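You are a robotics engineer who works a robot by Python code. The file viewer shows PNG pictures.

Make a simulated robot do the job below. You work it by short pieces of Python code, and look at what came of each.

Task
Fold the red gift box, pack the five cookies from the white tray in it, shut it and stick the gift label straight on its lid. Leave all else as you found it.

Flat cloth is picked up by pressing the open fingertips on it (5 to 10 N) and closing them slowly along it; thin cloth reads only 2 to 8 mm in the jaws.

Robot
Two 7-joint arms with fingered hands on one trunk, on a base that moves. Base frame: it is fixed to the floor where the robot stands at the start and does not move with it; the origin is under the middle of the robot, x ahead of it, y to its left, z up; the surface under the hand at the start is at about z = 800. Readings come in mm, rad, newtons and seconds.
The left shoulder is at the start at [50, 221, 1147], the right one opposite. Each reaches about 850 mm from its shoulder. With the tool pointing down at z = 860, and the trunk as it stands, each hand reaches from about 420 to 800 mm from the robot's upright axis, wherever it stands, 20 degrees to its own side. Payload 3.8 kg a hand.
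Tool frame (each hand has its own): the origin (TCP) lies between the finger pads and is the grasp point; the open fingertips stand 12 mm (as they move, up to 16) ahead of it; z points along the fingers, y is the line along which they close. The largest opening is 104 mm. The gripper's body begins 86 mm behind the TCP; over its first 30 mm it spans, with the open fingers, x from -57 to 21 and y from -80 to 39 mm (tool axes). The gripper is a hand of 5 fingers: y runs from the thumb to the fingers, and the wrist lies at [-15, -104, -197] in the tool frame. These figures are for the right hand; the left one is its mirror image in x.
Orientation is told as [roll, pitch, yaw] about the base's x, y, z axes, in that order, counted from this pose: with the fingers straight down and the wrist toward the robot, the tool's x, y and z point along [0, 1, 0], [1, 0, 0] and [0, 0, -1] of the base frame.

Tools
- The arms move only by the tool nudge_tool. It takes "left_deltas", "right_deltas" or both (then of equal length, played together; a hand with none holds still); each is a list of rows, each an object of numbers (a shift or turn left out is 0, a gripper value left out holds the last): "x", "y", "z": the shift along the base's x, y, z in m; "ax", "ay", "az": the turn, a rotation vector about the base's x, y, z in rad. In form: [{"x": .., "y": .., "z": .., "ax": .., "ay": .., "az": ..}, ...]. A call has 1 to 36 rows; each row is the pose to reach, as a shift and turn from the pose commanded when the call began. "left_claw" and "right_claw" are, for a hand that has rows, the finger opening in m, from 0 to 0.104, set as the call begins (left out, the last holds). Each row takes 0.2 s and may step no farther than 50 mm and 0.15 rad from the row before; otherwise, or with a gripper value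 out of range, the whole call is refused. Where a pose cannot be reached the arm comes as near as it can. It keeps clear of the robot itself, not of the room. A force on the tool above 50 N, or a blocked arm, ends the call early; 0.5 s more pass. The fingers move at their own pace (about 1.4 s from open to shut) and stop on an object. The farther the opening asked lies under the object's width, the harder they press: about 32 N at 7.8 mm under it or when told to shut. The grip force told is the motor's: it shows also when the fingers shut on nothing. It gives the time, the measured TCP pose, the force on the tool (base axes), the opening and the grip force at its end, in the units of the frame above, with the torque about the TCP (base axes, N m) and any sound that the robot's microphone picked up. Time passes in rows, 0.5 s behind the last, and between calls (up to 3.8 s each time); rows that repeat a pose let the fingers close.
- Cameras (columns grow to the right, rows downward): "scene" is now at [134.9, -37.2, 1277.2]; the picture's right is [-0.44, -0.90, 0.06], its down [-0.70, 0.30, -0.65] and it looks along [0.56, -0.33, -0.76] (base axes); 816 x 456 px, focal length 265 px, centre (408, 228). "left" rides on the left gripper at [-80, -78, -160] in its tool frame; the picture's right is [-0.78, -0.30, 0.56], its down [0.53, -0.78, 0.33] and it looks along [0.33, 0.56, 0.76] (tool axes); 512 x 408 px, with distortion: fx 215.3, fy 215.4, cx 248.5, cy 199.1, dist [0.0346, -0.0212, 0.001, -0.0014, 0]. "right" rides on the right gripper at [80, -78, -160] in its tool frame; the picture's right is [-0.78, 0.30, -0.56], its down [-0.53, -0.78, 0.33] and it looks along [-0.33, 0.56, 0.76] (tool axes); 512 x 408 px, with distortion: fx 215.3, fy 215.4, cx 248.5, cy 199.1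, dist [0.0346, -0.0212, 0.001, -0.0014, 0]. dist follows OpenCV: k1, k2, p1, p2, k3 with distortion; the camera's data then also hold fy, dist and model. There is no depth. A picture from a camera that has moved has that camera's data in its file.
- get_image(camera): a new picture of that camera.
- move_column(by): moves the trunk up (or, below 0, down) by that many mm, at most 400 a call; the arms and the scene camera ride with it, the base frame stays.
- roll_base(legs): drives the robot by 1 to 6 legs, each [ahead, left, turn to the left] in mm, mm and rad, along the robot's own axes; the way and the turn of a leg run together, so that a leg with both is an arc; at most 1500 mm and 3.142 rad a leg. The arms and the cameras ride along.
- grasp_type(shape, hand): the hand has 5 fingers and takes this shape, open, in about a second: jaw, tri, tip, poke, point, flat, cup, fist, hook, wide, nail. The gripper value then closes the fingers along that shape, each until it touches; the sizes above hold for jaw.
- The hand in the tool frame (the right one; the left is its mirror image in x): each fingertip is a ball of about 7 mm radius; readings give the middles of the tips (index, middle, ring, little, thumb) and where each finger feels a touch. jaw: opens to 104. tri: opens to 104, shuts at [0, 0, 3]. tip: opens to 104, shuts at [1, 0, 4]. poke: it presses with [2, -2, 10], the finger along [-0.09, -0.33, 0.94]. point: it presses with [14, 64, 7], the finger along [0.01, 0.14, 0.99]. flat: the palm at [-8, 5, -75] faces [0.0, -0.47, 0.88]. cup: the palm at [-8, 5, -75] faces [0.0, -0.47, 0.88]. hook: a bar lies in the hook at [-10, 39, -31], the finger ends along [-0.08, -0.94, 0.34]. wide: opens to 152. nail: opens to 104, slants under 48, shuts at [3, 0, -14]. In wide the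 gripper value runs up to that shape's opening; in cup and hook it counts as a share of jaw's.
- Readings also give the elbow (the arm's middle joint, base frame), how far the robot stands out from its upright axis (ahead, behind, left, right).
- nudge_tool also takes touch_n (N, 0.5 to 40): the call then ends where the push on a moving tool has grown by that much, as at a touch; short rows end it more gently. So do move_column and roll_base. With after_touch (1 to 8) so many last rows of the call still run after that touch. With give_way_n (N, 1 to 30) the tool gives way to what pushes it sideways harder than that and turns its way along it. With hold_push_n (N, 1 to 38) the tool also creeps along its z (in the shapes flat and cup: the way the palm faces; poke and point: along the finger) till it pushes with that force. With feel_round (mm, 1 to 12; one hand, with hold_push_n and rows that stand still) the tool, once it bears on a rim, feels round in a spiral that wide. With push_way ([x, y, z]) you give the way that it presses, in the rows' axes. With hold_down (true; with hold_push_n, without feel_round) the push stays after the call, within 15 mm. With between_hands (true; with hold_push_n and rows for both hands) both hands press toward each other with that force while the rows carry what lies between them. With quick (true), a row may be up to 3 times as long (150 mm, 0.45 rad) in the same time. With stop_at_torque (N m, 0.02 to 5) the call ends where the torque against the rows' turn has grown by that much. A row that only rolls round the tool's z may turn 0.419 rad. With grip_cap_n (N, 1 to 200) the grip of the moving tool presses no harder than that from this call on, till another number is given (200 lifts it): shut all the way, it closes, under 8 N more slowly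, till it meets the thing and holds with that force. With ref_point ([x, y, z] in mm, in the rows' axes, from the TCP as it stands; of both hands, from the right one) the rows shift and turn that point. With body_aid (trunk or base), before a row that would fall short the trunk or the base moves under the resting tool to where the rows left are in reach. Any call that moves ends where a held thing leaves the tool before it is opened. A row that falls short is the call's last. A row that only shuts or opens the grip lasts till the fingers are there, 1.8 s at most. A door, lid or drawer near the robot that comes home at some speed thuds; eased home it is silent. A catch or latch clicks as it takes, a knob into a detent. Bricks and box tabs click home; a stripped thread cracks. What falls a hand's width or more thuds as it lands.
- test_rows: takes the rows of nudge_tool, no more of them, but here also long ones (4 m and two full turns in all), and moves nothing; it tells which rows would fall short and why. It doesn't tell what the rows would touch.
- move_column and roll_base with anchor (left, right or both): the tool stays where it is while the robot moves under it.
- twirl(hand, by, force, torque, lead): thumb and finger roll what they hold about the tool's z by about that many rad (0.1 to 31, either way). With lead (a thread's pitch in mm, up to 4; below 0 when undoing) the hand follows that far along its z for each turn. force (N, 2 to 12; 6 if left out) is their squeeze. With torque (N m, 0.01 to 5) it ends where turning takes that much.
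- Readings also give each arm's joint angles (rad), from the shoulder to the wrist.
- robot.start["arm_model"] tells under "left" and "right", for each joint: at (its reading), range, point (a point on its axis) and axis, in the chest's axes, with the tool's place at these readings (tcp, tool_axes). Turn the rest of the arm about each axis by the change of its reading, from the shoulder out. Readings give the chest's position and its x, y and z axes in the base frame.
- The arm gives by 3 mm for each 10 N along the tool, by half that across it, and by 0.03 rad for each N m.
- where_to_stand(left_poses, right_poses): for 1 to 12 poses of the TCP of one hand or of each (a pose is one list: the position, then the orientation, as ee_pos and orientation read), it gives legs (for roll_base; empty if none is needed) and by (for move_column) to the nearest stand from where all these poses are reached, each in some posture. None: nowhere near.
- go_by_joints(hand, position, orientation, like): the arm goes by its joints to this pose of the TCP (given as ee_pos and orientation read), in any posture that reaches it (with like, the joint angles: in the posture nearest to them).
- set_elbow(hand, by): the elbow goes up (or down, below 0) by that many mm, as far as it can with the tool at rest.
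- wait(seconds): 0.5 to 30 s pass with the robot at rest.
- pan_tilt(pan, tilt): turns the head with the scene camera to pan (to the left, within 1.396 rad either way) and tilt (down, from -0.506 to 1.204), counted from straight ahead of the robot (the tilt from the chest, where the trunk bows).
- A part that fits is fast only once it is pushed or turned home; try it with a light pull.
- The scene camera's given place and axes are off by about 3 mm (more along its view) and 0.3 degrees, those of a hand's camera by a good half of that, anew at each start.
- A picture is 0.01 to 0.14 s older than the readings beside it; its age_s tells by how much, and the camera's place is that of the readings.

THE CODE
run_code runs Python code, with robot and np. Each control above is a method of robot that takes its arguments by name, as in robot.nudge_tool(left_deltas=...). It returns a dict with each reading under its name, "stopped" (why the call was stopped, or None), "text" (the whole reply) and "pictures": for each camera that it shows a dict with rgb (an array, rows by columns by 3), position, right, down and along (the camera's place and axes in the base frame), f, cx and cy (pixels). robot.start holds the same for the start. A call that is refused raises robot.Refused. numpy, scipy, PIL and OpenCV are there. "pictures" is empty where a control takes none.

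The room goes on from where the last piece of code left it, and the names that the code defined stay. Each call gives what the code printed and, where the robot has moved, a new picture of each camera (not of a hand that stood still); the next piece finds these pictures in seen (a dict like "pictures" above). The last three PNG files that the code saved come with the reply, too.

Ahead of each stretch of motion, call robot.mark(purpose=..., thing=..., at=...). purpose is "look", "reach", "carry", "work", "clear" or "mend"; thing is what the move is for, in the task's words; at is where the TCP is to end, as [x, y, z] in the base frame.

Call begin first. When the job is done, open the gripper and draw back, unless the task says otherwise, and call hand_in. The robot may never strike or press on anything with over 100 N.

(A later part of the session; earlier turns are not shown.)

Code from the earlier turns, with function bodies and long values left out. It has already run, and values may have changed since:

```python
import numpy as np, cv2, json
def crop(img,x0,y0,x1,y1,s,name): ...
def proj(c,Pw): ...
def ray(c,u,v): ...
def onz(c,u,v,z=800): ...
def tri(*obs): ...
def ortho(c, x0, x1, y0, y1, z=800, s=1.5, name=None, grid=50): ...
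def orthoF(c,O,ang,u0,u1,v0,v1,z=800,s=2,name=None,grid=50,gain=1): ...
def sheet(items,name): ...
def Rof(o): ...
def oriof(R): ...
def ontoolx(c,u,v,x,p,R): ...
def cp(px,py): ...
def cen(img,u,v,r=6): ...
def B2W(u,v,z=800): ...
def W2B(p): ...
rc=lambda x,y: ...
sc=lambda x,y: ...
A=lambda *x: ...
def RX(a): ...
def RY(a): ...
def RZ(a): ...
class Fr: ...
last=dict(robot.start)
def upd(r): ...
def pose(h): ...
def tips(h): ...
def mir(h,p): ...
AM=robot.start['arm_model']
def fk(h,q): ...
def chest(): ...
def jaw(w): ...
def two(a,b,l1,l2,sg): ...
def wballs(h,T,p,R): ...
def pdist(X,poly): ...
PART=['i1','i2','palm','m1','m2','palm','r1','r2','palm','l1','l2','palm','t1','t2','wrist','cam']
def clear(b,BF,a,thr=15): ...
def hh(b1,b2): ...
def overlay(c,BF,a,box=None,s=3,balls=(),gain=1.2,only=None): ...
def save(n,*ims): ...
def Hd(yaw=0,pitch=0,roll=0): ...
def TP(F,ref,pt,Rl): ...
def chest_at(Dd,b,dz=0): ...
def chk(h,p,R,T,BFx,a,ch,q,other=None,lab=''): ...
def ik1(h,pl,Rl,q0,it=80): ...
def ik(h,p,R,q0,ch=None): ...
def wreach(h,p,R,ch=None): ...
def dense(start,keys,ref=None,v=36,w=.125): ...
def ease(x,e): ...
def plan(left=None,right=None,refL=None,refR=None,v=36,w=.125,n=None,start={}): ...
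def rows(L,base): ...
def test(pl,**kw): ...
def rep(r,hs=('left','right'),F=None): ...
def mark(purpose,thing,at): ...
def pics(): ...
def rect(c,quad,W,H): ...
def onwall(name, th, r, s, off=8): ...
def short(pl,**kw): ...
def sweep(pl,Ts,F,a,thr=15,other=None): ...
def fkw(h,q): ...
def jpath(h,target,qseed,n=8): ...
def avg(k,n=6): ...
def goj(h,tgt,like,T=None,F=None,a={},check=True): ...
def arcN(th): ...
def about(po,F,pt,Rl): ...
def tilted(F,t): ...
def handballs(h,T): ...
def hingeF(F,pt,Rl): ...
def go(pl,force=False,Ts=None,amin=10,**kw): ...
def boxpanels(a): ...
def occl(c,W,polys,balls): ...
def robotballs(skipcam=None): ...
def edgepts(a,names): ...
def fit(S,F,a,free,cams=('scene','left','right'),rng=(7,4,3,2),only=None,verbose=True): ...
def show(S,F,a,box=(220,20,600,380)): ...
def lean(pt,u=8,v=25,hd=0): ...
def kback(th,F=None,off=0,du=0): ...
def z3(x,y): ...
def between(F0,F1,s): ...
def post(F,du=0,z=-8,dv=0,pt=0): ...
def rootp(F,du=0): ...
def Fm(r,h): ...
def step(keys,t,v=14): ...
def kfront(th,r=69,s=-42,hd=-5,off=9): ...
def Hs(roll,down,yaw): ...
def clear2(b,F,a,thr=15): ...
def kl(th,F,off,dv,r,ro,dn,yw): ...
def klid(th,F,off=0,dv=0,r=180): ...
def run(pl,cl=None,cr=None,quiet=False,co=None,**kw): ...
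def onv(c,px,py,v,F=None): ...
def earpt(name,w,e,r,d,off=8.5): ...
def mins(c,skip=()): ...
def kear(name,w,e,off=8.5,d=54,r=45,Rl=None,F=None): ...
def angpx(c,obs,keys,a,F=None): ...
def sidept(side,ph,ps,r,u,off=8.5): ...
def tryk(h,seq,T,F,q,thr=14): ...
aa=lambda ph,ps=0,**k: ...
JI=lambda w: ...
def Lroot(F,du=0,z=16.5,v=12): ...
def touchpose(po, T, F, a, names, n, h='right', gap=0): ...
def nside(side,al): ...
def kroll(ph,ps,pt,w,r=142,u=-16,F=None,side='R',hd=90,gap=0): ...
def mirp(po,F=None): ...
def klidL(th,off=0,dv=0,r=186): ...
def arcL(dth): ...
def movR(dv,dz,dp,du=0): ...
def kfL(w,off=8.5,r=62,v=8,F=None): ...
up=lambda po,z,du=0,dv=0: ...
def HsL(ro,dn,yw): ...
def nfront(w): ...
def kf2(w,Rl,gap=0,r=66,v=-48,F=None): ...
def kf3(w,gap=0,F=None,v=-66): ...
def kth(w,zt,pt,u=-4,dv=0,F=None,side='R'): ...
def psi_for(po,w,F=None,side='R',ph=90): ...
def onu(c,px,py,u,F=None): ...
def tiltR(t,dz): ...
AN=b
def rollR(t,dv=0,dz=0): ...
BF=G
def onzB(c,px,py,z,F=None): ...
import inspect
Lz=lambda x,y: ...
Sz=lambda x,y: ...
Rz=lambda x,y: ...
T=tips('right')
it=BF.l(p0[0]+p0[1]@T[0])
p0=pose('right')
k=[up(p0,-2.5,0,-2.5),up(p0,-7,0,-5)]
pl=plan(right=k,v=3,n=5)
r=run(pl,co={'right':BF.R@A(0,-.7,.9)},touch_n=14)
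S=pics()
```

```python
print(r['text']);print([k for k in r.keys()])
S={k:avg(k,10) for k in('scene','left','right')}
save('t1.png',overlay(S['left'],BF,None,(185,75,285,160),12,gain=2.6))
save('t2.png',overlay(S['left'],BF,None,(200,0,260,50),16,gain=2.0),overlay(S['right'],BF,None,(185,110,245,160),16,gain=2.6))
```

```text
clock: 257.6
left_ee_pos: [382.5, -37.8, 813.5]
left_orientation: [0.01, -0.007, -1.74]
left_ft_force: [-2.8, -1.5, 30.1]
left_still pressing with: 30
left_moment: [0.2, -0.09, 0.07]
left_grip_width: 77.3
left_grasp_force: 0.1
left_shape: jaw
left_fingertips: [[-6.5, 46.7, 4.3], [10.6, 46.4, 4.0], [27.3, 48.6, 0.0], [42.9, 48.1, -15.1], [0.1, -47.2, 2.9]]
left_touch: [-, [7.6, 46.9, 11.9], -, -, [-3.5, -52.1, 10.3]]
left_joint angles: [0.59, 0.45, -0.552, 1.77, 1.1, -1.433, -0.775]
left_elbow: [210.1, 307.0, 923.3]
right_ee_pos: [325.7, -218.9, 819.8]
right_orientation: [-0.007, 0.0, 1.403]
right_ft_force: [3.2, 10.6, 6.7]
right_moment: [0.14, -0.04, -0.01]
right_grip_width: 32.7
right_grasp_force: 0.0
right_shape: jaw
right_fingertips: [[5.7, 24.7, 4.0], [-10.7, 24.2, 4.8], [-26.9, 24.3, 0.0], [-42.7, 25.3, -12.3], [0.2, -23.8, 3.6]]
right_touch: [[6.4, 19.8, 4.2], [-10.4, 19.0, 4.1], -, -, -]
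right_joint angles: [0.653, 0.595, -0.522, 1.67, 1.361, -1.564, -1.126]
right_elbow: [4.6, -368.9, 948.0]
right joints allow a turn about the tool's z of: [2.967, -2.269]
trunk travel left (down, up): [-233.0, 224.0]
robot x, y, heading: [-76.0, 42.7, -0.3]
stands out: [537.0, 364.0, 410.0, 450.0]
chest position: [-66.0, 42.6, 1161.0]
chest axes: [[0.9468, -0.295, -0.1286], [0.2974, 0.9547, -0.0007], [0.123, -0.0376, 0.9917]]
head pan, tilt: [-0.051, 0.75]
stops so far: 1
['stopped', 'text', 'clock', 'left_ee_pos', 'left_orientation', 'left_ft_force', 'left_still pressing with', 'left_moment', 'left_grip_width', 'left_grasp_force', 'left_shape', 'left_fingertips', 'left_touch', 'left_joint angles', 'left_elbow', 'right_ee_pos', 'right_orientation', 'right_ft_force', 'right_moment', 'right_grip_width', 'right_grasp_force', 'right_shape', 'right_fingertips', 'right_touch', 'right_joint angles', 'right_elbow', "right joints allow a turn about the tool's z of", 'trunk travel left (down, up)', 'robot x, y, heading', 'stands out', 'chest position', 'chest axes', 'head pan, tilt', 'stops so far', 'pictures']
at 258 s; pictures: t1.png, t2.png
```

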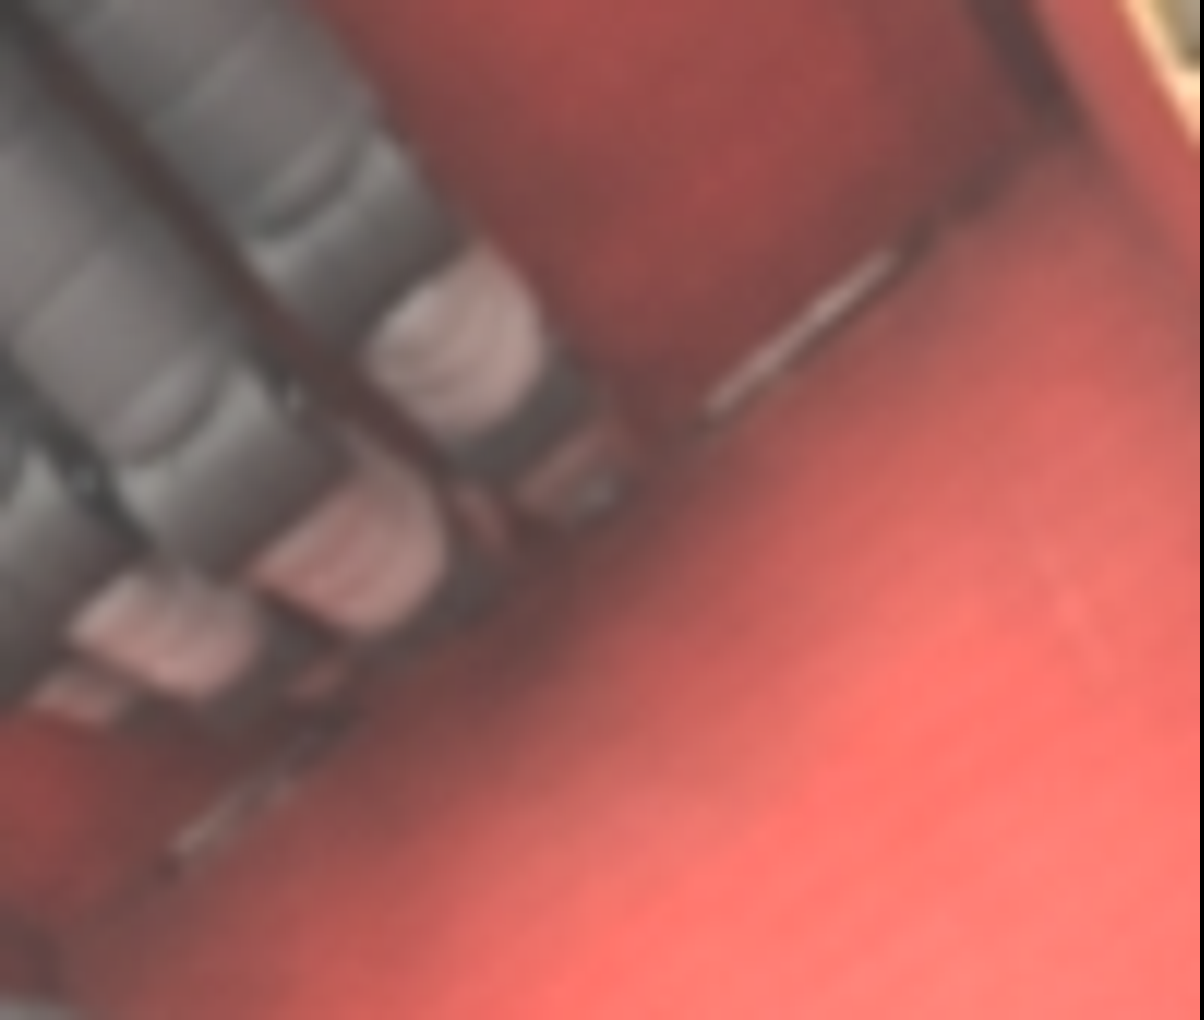

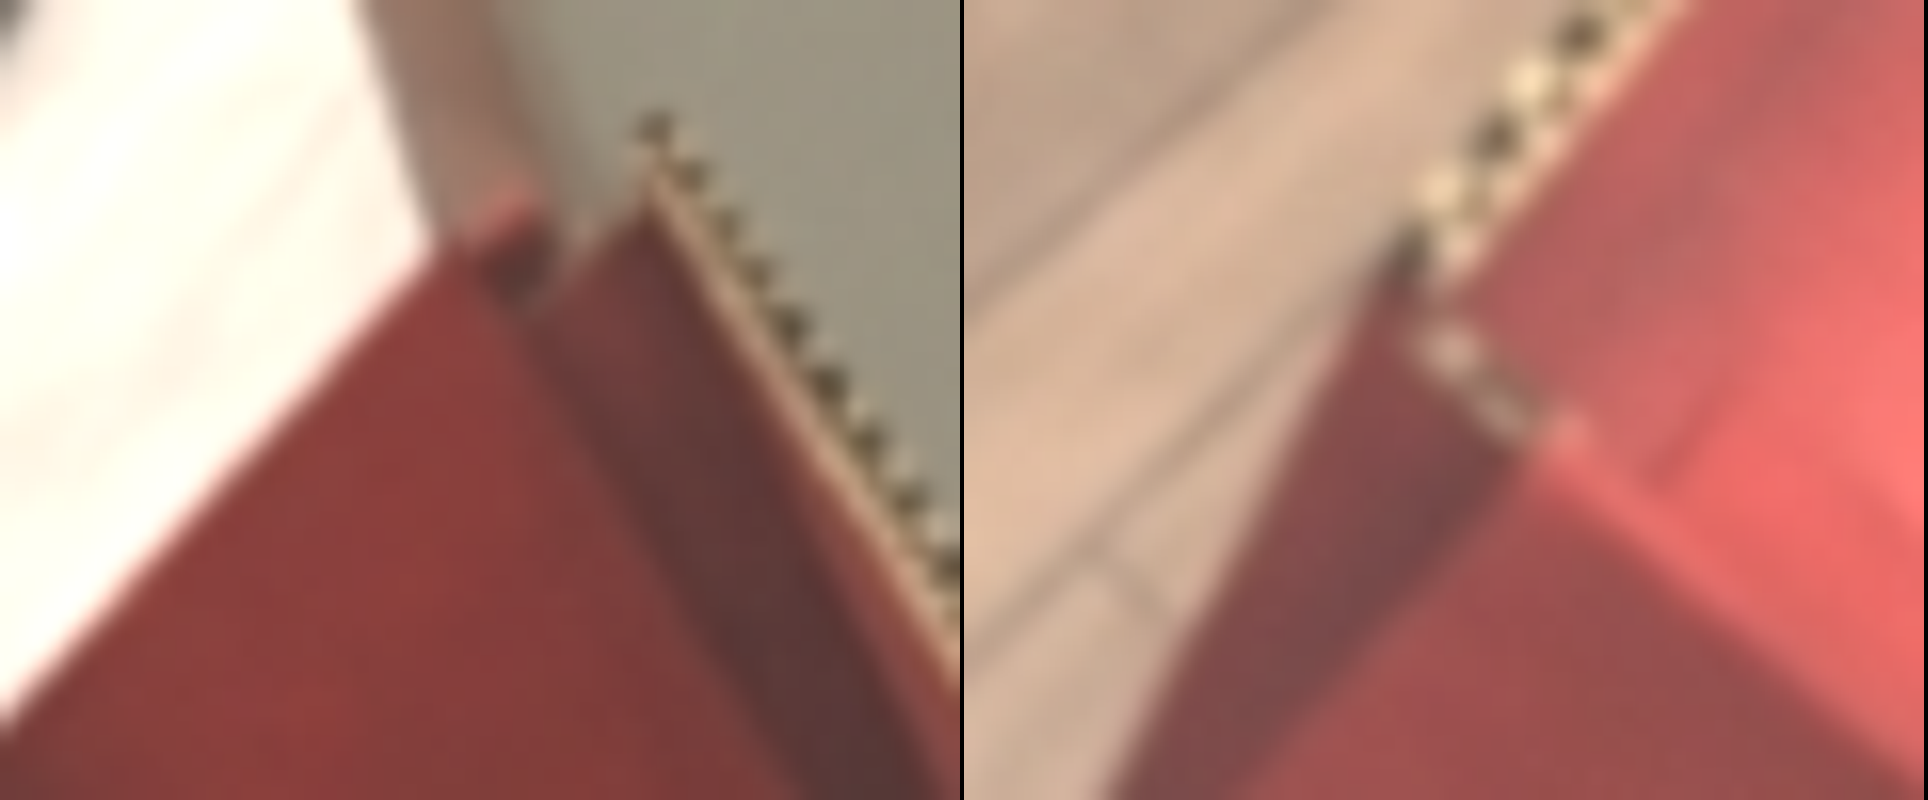

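```python
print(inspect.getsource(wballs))
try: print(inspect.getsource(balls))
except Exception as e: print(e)
R_=Rof([-0.009,-0.192,1.42]);p_=BF.w([-9.1,-122.6,18.5])
print('earlier touch',BF.l(p_+R_@A(-47.7,17.6,-66.6)))
p,R=pose('right');print('that point now',BF.l(p+R@A(-47.7,17.6,-66.6)))
print((BF.R.T@R).round(3))
b=wballs('right',tips('right'),p,R);X=BF.l(b[:,:3])
for x,bb in zip(X,b):
    if 60<x[2]<125 and -135<x[1]<-90: print(PART[int(bb[4])],x.round(0),bb[3].round(1))
```

```text
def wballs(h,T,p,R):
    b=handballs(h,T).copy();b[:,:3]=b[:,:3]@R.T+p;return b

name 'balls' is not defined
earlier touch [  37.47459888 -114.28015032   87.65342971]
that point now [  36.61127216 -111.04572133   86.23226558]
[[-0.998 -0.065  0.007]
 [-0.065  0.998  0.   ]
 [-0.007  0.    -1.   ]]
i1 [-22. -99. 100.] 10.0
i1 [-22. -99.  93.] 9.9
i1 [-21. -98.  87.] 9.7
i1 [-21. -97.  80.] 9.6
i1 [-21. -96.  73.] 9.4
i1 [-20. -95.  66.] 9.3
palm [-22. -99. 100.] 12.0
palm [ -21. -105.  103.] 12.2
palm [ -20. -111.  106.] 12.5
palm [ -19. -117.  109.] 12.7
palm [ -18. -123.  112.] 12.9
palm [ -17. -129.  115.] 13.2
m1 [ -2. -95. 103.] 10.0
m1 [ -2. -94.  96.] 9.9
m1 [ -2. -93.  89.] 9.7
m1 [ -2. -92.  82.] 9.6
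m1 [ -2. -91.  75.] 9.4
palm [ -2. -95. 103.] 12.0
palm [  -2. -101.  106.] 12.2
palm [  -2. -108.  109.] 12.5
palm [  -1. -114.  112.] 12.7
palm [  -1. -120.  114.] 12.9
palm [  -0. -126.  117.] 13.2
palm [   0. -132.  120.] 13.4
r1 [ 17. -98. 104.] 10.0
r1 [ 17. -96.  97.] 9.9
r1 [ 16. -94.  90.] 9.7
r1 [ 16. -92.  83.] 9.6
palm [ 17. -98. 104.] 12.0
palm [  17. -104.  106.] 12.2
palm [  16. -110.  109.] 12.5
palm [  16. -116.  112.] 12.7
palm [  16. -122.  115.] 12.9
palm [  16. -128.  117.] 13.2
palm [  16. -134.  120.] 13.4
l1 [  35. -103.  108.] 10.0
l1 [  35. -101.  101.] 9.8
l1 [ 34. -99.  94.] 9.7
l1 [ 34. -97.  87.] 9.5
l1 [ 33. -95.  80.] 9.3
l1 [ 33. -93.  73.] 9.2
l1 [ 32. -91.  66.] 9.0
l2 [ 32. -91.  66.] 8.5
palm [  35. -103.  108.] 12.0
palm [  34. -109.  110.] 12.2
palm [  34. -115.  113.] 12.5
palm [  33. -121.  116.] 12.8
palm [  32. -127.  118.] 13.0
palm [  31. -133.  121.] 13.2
at 258 s; pictures: none, as the robot has not moved
```

```python
Lq=lambda x,y:(S['left'],185+x/12-.5,75+y/12-.5)
for v in(-111,-112,-113): print(v,[onv(*Lq(*q),v).round(1) for q in((893,258),(708,408),(170,855))])
print('slot dark ends z=3',[onzB(*Lq(*q),3).round(1) for q in((935,238),(695,432),(160,880),(355,710))])
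save('t1.png',overlay(S['left'],BF,None,(215,265,375,345),9,gain=2.2))
save('t2.png',overlay(S['left'],BF,None,(215,85,265,120),24,gain=3))
```

```text
-111 [array([ -54.1, -111. ,    6.1]), array([ -30. , -111. ,    6.5]), array([  51.4, -111. ,    6.7])]
-112 [array([ -54. , -112. ,    5.4]), array([ -29.8, -112. ,    5.9]), array([  52., -112.,    6.])]
-113 [array([ -53.9, -113. ,    4.7]), array([ -29.6, -113. ,    5.2]), array([  52.5, -113. ,    5.4])]
slot dark ends z=3 [array([ -58.4, -113.5,    3. ]), array([ -26.6, -114.4,    3. ]), array([  56.6, -113.9,    3. ]), array([  24. , -115.2,    3. ])]
at 258 s; pictures: t1.png, t2.png
```

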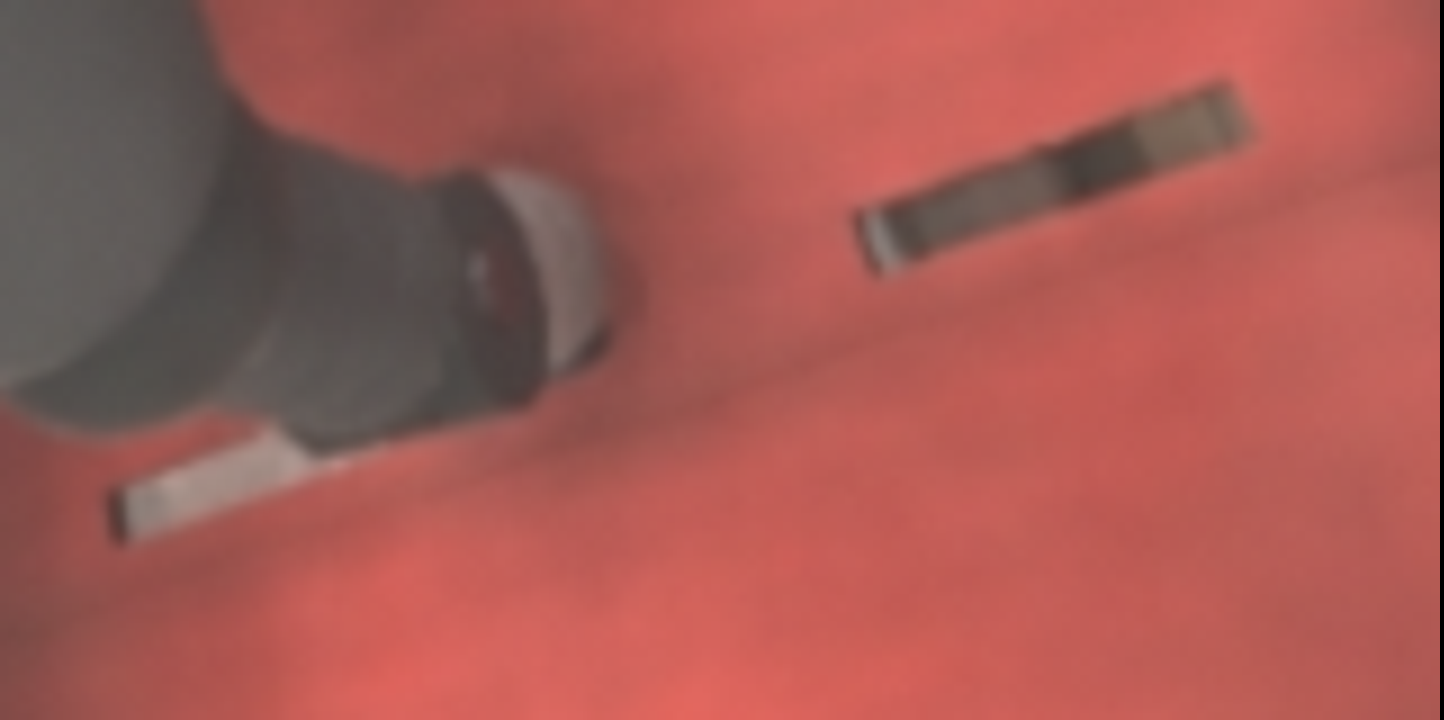

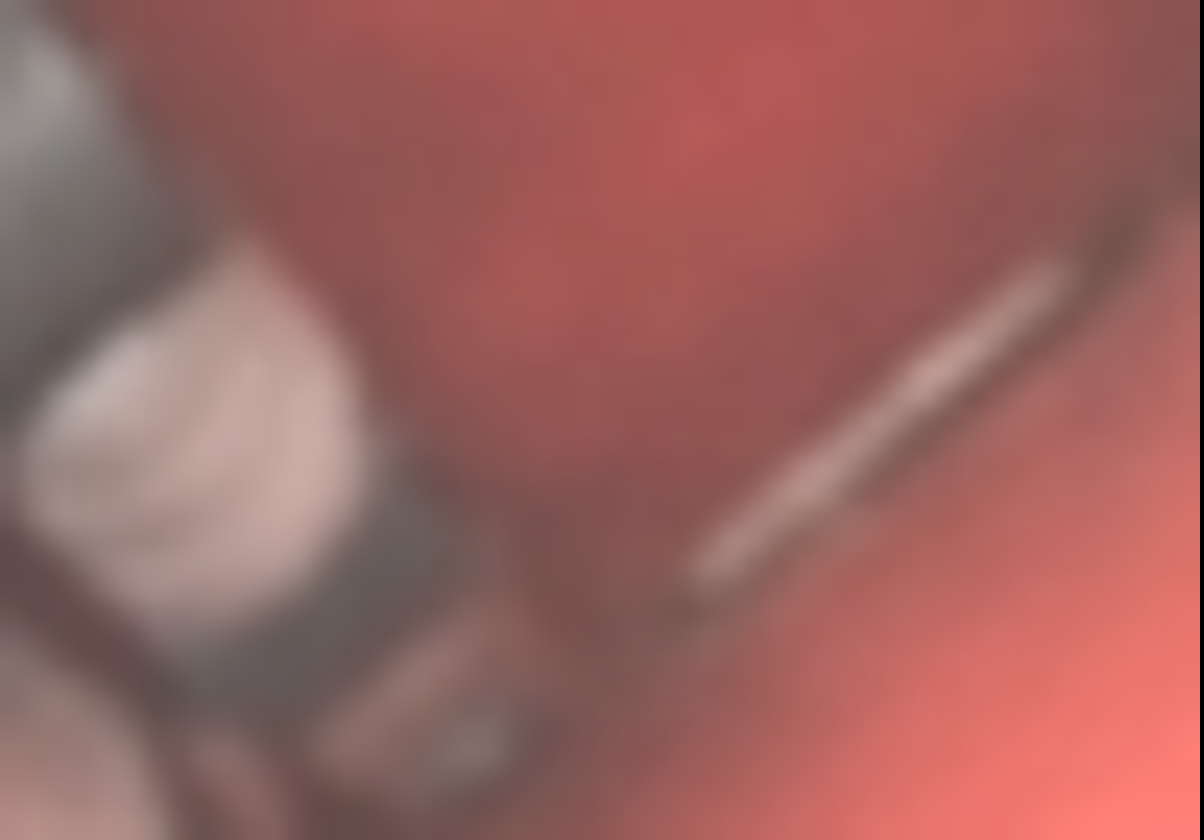

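```python
AN['inR']=180;AN['sideR']=89
T=tips('right');p0=pose('right');it=BF.l(p0[0]+p0[1]@T[0]);print(it)
k=[TP(BF,T[0],it+[0,-2.5,-1.5],Hd(93.7,7,0)),TP(BF,T[0],it+[0,-2.5,-4],Hd(93.7,9,8))]
pl=plan(right=k,v=3,refR=T[0],n=9);print(len(pl['right']),short(pl))
q=tryk('right',[(i,x,AN) for i,x in enumerate(k)],T,BF,np.array(last['right_joint angles']),0)
for x in pl['right']: print(BF.l(x[0]+x[1]@A(-47.7,17.6,-66.6)).round(1),BF.l(x[0]+x[1]@T[4]).round(1),BF.l(x[0]+x[1]@T[2]).round(1))
print({k_:v for k_,v in clear2(wballs('right',T,*k[-1]),BF,AN,25).items() if k_[:3] in('dus','lid','lab','dis','bac')})
```

```text
[ -16.64195173 -107.38651169   15.26019833]
9 N=9 every row is in reach
0 [ 0.6  0.6 -0.5  1.6  1.5 -1.5 -1.2] e 0 0.0 mg 0.48 wr 473 elb [-240. -360.  150.] {'frontR:i1': -2, 'frontR:i2': -4, 'frontR:m2': 0, 'backR:r2': -2, 'backR:l1': -2, 'backR:l2': -2, 'sideR:i1': -1, 'sideR:i2': -1, 'ridgeR:i1': -7, 'ridgeR:m1': -2, 'ridgeR:r1': -2, 'ridgeR:l1': -6, 'inR:i1': -7, 'inR:i2': -7, 'inR:m1': -2, 'inR:m2': -6, 'inR:r1': -2, 'inR:r2': -5, 'inR:l1': -6, 'inR:l2': -5}
1 [ 0.7  0.6 -0.5  1.5  1.6 -1.6 -1.2] e 0 0.0 mg 0.42 wr 501 elb [-220. -350.  160.] {'base:m2': -1, 'frontR:i1': -3, 'frontR:i2': -4, 'frontR:m2': 0, 'backR:r1': -3, 'backR:r2': -2, 'backR:l1': -9, 'backR:l2': -2, 'sideR:i1': -3, 'sideR:i2': -1, 'sideR:palm': -4, 'sideR:r1': -2, 'sideR:l1': -7, 'ridgeR:i1': -9, 'ridgeR:palm': -4, 'ridgeR:m1': -4, 'ridgeR:r1': -8, 'ridgeR:l1': -8, 'inR:i1': -9, 'inR:i2': -7, 'inR:palm': -4, 'inR:m1': -5, 'inR:m2': -6, 'inR:r1': -8, 'inR:r2': -6, 'inR:l1': -11, 'inR:l2': -5, 'table:t2': -4}
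[  36.7 -112.2   86. ] [  -8.  -155.8   15.1] [  15.9 -106.1   19.4]
[  36.9 -115.    85.5] [  -8.  -156.6   13.5] [  15.9 -107.    19.1]
[  37.2 -117.6   84.8] [  -8.  -157.2   11.8] [  15.9 -107.8   18.7]
[  37.4 -120.    83.9] [  -8.  -157.6   10. ] [  15.9 -108.4   18.2]
[  37.7 -122.1   82.9] [  -8.  -157.6    8.2] [  15.9 -108.7   17.7]
[  40.5 -122.6   80. ] [  -8.3 -157.6    7. ] [  16.1 -108.7   15.7]
[  43.2 -123.2   76.7] [  -8.6 -157.5    5.5] [  16.2 -108.8   13.7]
[  45.8 -123.7   73.3] [  -9.  -157.5    4. ] [  16.2 -108.8   11.5]
[  46.8 -123.9   71.8] [  -9.1 -157.5    3.4] [  16.2 -108.8   10.6]
{'back:palm': 24, 'backR:i1': 12, 'backR:i2': 15, 'backR:palm': 1, 'backR:m1': 1, 'backR:m2': 0, 'backR:r1': -3, 'backR:r2': -2, 'backR:l1': -9, 'backR:l2': -2, 'lid:palm': 25, 'dustR:l1': 25, 'dustR:palm': 23}
at 258 s; pictures: scene
```

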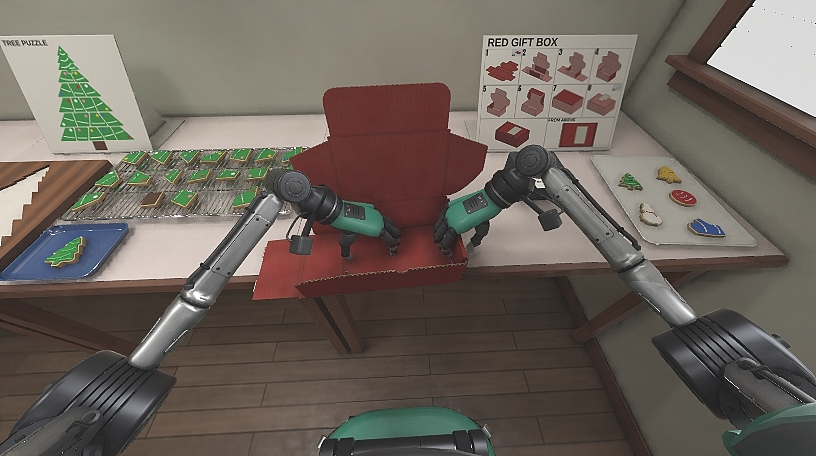

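```python
kR=TP(BF,T[0],[-16.6,-107.4,9.5],Hd(93.7,-5,0))
bR=wballs('right',T,*kR)
qL=np.array(last['left_joint angles'])
for w in(80,):
  Tj=jaw(w)
  for hd in(-30,-45,-60):
    for pt in(0,12,25):
      for ro in(0,15):
        po=TP(BF,mir('left',Tj[0]),[-50,-113.3,94],Hd(hd,pt,ro))
        q,e1,e2,pts=ik('left',*po,qL);b=wballs('left',Tj,*po)
        c={k_:v for k_,v in clear2(b,BF,AN,8).items() if not k_.endswith('i2')}
        print(w,hd,pt,ro,q.round(1),round(e1),round(wreach('left',*po)),hh(b,bR),c)
```

```text
80 -30 0 0 [ 0.6  0.  -0.9  2.1  0.  -1.8  0.5] 0 357 (-6, 'r2', 'palm') {}
80 -30 0 15 [ 0.6 -0.  -1.1  2.  -0.2 -1.9  0.5] 0 378 (-1, 'r2', 'palm') {}
80 -30 12 0 [ 0.3  0.1 -0.9  2.2 -0.2 -1.5  0.5] 0 331 (-5, 'r2', 'palm') {}
80 -30 12 15 [ 0.4  0.  -1.1  2.1 -0.4 -1.6  0.4] 0 349 (-1, 'r2', 'palm') {}
80 -30 25 0 [-0.   0.  -0.9  2.3 -0.4 -1.1  0.3] 0 321 (-4, 'r2', 'palm') {}
80 -30 25 15 [ 0.1  0.1 -1.   2.2 -0.6 -1.2  0.3] 0 333 (0, 'r2', 'palm') {}
80 -45 0 0 [ 0.6  0.1 -0.9  2.1  0.3 -1.7  0.3] 0 356 (-14, 'r2', 'palm') {'ridgeR:m2': 6, 'inR:m2': 6}
80 -45 0 15 [ 0.6  0.1 -1.   2.1  0.  -1.8  0.3] 0 359 (-7, 'r2', 'palm') {}
80 -45 12 0 [ 0.4  0.2 -0.8  2.2  0.1 -1.4  0.2] 0 327 (-13, 'r2', 'palm') {'ridgeR:m2': 6, 'inR:m2': 6}
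80 -45 12 15 [ 0.4  0.1 -1.   2.2 -0.1 -1.5  0.2] 0 329 (-6, 'r2', 'palm') {}
80 -45 25 0 [ 0.1  0.2 -0.7  2.3  0.  -1.   0.1] 0 315 (-12, 'r2', 'palm') {'ridgeR:m2': 6, 'inR:m2': 6}
80 -45 25 15 [ 0.1  0.2 -0.8  2.3 -0.2 -1.1  0. ] 0 315 (-6, 'r2', 'palm') {}
80 -60 0 0 [ 0.7  0.2 -0.8  2.1  0.6 -1.6  0.1] 0 370 (-18, 'r2', 'palm') {'front:t2': 6, 'frontR:m2': 8, 'ridgeR:m2': 3, 'inR:m2': 3}
80 -60 0 15 [ 0.7  0.2 -0.9  2.1  0.3 -1.6  0.1] 0 353 (-12, 'r2', 'palm') {'front:t2': 8, 'ridgeR:m2': 7, 'inR:m2': 7}
80 -60 12 0 [ 0.4  0.3 -0.7  2.2  0.5 -1.3 -0. ] 0 343 (-18, 'r2', 'palm') {'front:t2': -1, 'frontR:m2': 8, 'ridgeR:m2': 3, 'inR:m2': 3}
80 -60 12 15 [ 0.4  0.2 -0.8  2.2  0.2 -1.4 -0.1] 0 328 (-11, 'r2', 'palm') {'front:t2': -5, 'ridgeR:m2': 7, 'inR:m2': 7}
80 -60 25 0 [ 0.2  0.3 -0.6  2.2  0.5 -1.  -0.2] 0 333 (-18, 'r2', 'palm') {'front:t2': -3, 'frontR:m2': 7, 'ridgeR:m2': 3, 'inR:m2': 3}
80 -60 25 15 [ 0.2  0.3 -0.7  2.3  0.3 -1.  -0.3] 0 321 (-11, 'r2', 'palm') {'front:t2': -9, 'ridgeR:m2': 7, 'inR:m2': 7}
at 258 s; pictures: none, as the robot has not moved
```

```python
kR=TP(BF,T[0],[-5,-107.4,10],Hd(93.7,-5,0))
bR=wballs('right',T,*kR);print(clear2(bR,BF,AN,18))
Tj=jaw(80)
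kP=TP(BF,mir('left',Tj[0]),[-60,-113.3,94],Hd(-28,10,12));b=wballs('left',Tj,*kP);print(hh(b,bR),clear2(b,BF,AN,12))
pl=plan(right=[kR],v=4,refR=T[0],n=5);print(short(pl))
mark('work','red gift box (hold right inner wall shut)',kR[0])
r=run(pl,co={'right':BF.R@A(-.5,-5.2,-3.2)},touch_n=22)
print(last['right_fingertips'],last['right_touch'])
S=pics();save('t1.png',overlay(S['left'],BF,None,(150,0,330,180),6,gain=2.0))
print(BF.l(pose('right')[0]+pose('right')[1]@tips('right')[0]))
```

```text
{'base:i2': 0, 'base:m2': 0, 'base:r2': 5, 'base:l2': 17, 'frontR:i1': 13, 'frontR:i2': -1, 'frontR:palm': 17, 'frontR:m2': 11, 'backR:i2': 5, 'backR:m2': -1, 'backR:r1': 17, 'backR:r2': 1, 'backR:palm': 14, 'backR:l1': 13, 'backR:l2': 4, 'sideR:i1': 16, 'sideR:i2': 2, 'sideR:palm': 8, 'sideR:m2': 2, 'sideR:r2': 4, 'sideR:l1': 16, 'sideR:l2': 7, 'sideR:t1': 18, 'ridgeR:i1': 10, 'ridgeR:palm': 5, 'ridgeR:m1': 15, 'ridgeR:r1': 13, 'ridgeR:l1': 10, 'ridgeR:t1': 18, 'inR:i1': 10, 'inR:i2': -4, 'inR:palm': 5, 'inR:m1': 15, 'inR:m2': -4, 'inR:r1': 13, 'inR:r2': -2, 'inR:l1': 10, 'inR:l2': 1, 'table:m2': 3}
(17, 'r2', 'palm') {'frontR:i2': 5, 'sideR:i2': 3, 'ridgeR:i2': 1, 'ridgeR:m2': 10, 'inR:i2': 1, 'inR:m2': 10}
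N=5 every row is in reach
stopped: None t 259.2
  right B [ 1.000e-01 -1.287e+02  1.660e+01] F [-3.5  6.2  2.7] M [0.11 0.07 0.03] w 32.5 g 0.0 q [ 0.7  0.6 -0.6  1.6  1.3 -1.6 -1.1]
  > left_still pressing with: 30
  > left_touch: [-, [8.2, 45.6, 12.0], -, -, [-4.8, -52.0, 10.0]]
  > right_touch: [[6.9, 18.1, 6.3], [-10.2, 16.2, 3.6], -, -, -]
  > right joints allow a turn about the tool's z of: [2.967, -2.269]
  > stops so far: 1
  off right [-2.2  2.5  0.5] 0.5
[[5.9, 22.4, 4.1], [-10.6, 21.1, 3.0], [-26.9, 24.3, 0.0], [-42.7, 25.3, -12.3], [0.2, -23.8, 3.6]] [[6.9, 18.1, 6.3], [-10.2, 16.2, 3.6], None, None, None]
[  -7.36796934 -107.24059087   10.51080536]
at 259 s; pictures: scene, right, t1.png
```

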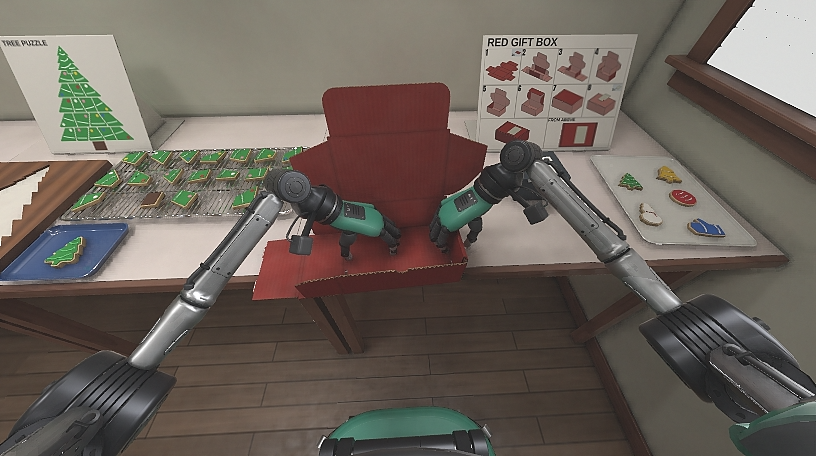

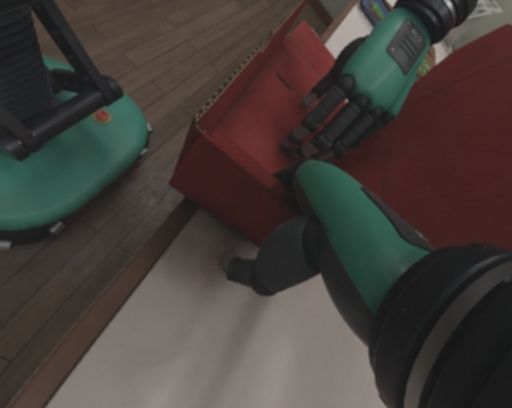

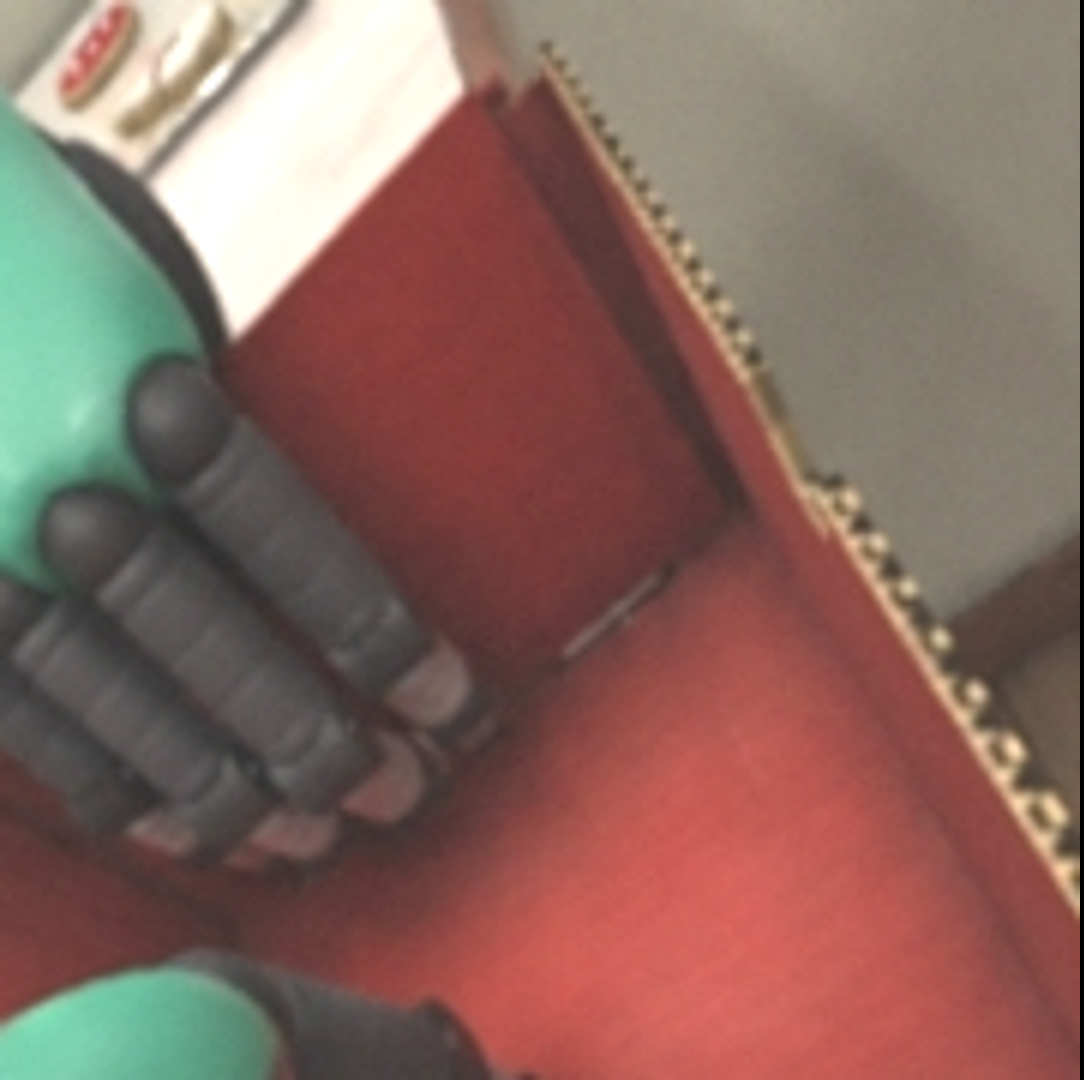

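```python
d=BF.R@A(-2,1.0,0)/1000
mark('work','red gift box (hold it down)',pose('right')[0])
r=upd(robot.nudge_tool(right_deltas=[dict(x=d[0],y=d[1])]*4,hold_push_n=20,push_way=[0,0,-1],hold_down=True));rep(r)
print(last['right_fingertips'])
print(BF.l(pose('right')[0]+pose('right')[1]@tips('right')[0]))
S=pics();save('t1.png',overlay(S['left'],BF,None,(150,0,330,180),6,gain=2.0))
```

```text
stopped: None t 260.5
  left B [ 4.2 57.3 13.5] F [-0.4 -3.1 29.6] M [ 0.3  -0.03  0.13] w 79.9 g 0.1 q [ 0.6  0.4 -0.6  1.8  1.1 -1.4 -0.8]
  right B [   0.9 -125.8   15.8] F [-1.8  4.8 20.8] M [ 0.44  0.24 -0.04] w 31.9 g 0.1 q [ 0.7  0.6 -0.6  1.6  1.3 -1.6 -1.1]
  > left_mean force: [-0.53, -2.98, 29.41]
  > left_still pressing with: 30
  > left_touch: [-, [7.6, 47.0, 11.9], -, -, [-2.3, -51.8, 11.7]]
  > right_mean force: [-1.04, 5.93, 17.84]
  > right_still pressing with: 20
  > right_touch: [[9.2, 19.5, 9.4], [-7.7, 20.0, 11.9], -, -, -]
  > right joints allow a turn about the tool's z of: [2.967, -2.269]
  > stops so far: 1
[[5.5, 19.4, 2.7], [-10.6, 21.1, 3.0], [-26.9, 24.3, 0.0], [-42.7, 25.3, -12.3], [0.2, -23.8, 3.6]]
[  -5.89217057 -107.13882203   11.58289882]
at 260 s; pictures: scene, left, t1.png
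```

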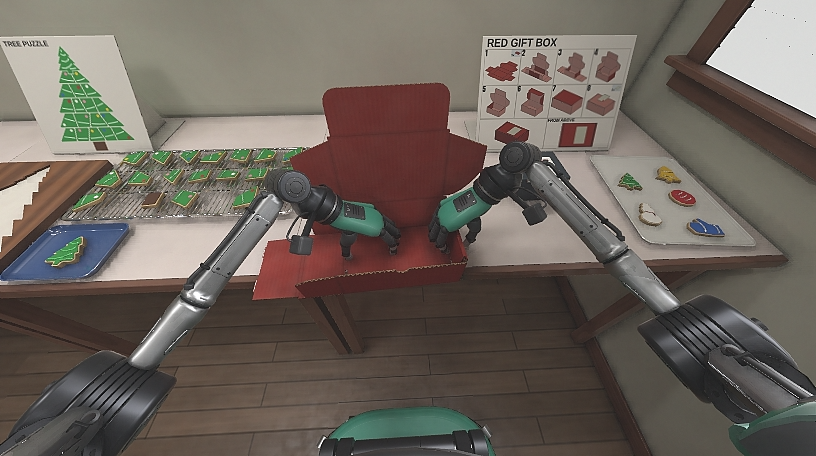

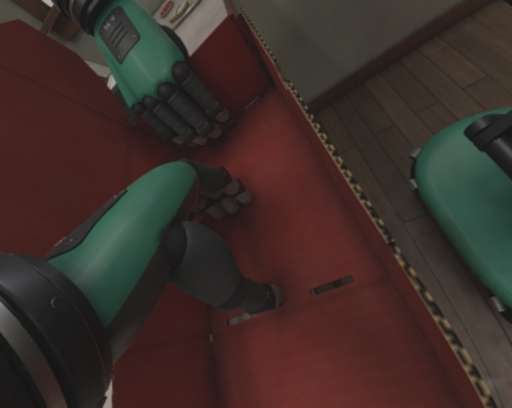

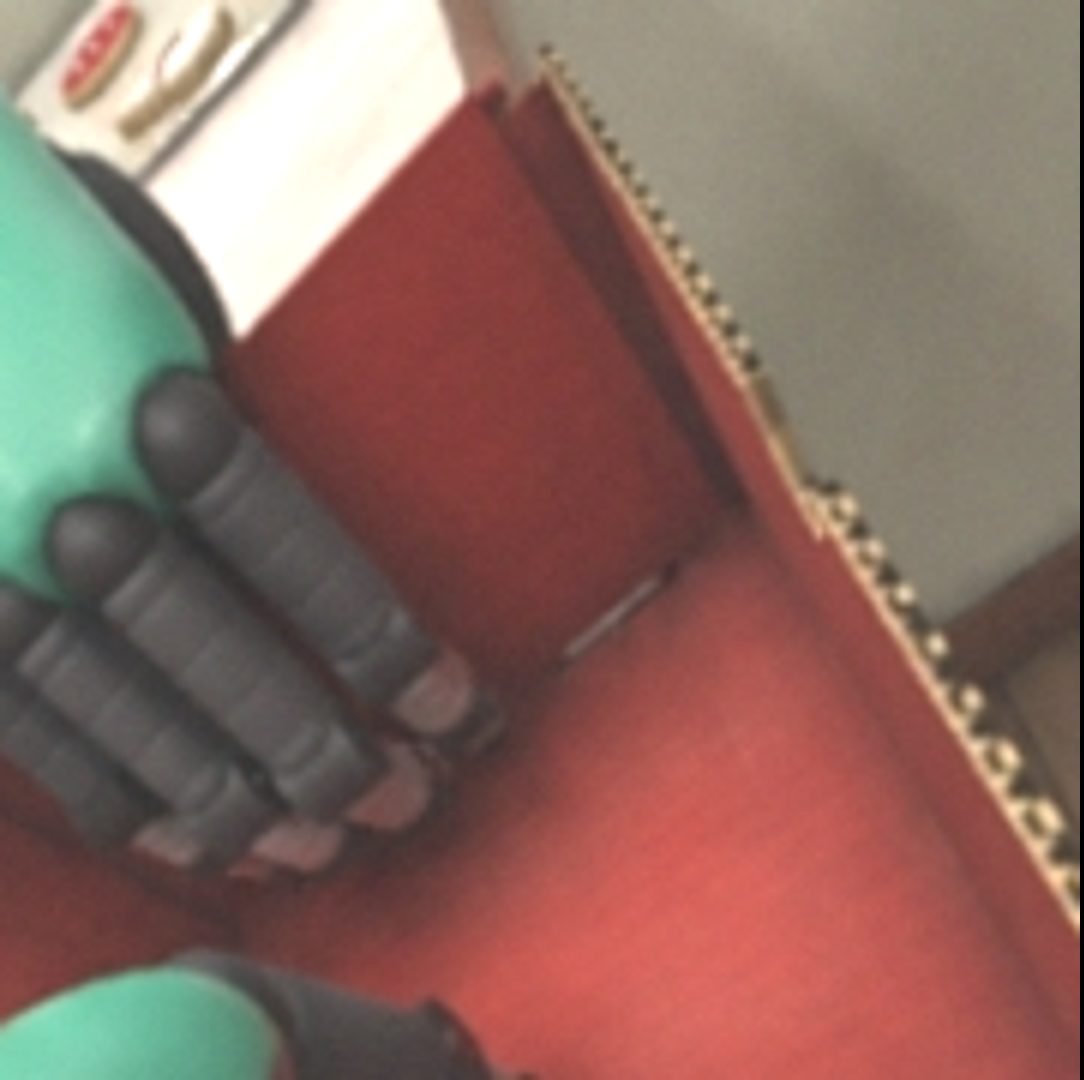

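```python
iL=mir('left',Tj[0]);p0=pose('left')
k=[up(p0,45,0,-6),TP(BF,iL,[-15,-30,115],Hd(-66,0,3)),TP(BF,iL,[-52,-85,120],Hd(-36,6,10)),TP(BF,iL,[-60,-113.3,104],Hd(-28,10,12))]
pl=plan(left=k,refL=iL,v=34);print(short(pl))
print(sweep(pl,{'left':Tj,'right':tips('right')},BF,AN,thr=14))
print(min(hh(wballs('left',Tj,*x),wballs('right',tips('right'),*pose('right'))) for x in pl['left']))
```

```text
N=11 every row is in reach
{'hands': (19, 'r2', 'palm', 10), 'l:sideR': (12, 'i2', 10), 'l:ridgeR': (11, 'i2', 10), 'l:inR': (11, 'i2', 10)}
(19, 'r2', 'palm')
at 260 s; pictures: scene
```

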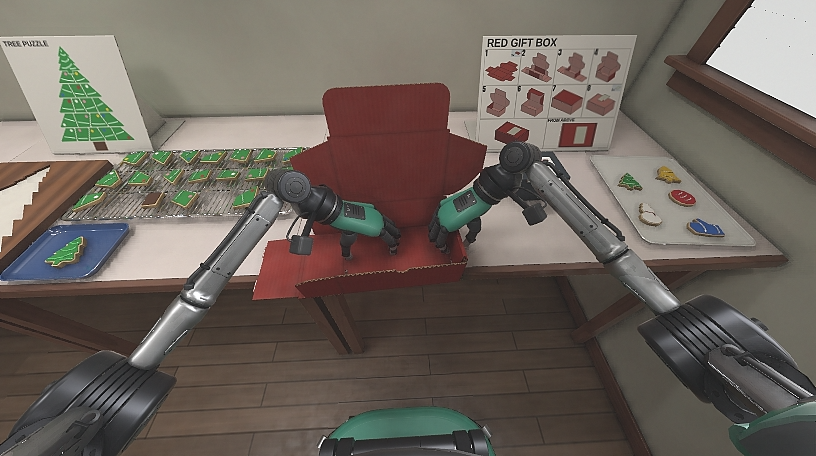

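```python
mark('reach','red gift box (ridge of right wall)',k[-1][0])
r=run(pl,co={'left':[0,0,-17.5]});rep(r,('right',))
print(last['left_fingertips'],BF.l(pose('left')[0]+pose('left')[1]@tips('left')[0]))
S={k:avg(k,4) for k in('scene','left','right')}
save('t1.png',overlay(S['left'],BF,None,(120,40,400,300),5,gain=2.0))
save('t2.png',overlay(S['right'],BF,None,(130,40,330,240),6,gain=2.0))
```

```text
stopped: None t 263.9
  left B [-96.  -81.6 101.8] F [-0.4 -0.2 -0.6] M [-0.04  0.02 -0.03] w 79.6 g 0.1 q [ 0.6  0.1 -1.2  2.2 -0.2 -1.8  0.6]
  > right_still pressing with: 20
  > right_touch: [[8.9, 24.1, 11.5], [-8.0, 21.7, 12.3], -, -, -]
  > left joints allow a turn about the tool's z of: [4.189, -0.698]
  > stops so far: 1
  off left [2.2 3.6 1.4] 0.8
stopped: None t 263.9
  right B [   2.7 -128.6   16. ] F [-2.3  1.2 18.4] M [0.44 0.11 0.09] w 32.9 g 0.0 q [ 0.7  0.6 -0.6  1.6  1.3 -1.6 -1.1]
  > right_still pressing with: 20
  > right_touch: [[8.9, 24.1, 11.5], [-8.0, 21.7, 12.3], -, -, -]
  > left joints allow a turn about the tool's z of: [4.189, -0.698]
  > stops so far: 1
[[-6.5, 46.7, 4.3], [11.1, 46.8, 3.8], [27.3, 48.6, 0.0], [42.9, 48.1, -15.1], [-0.2, -47.4, 3.2]] [ -58.14721554 -109.98249657  103.99275136]
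at 264 s; pictures: scene, left, t1.png, t2.png
```

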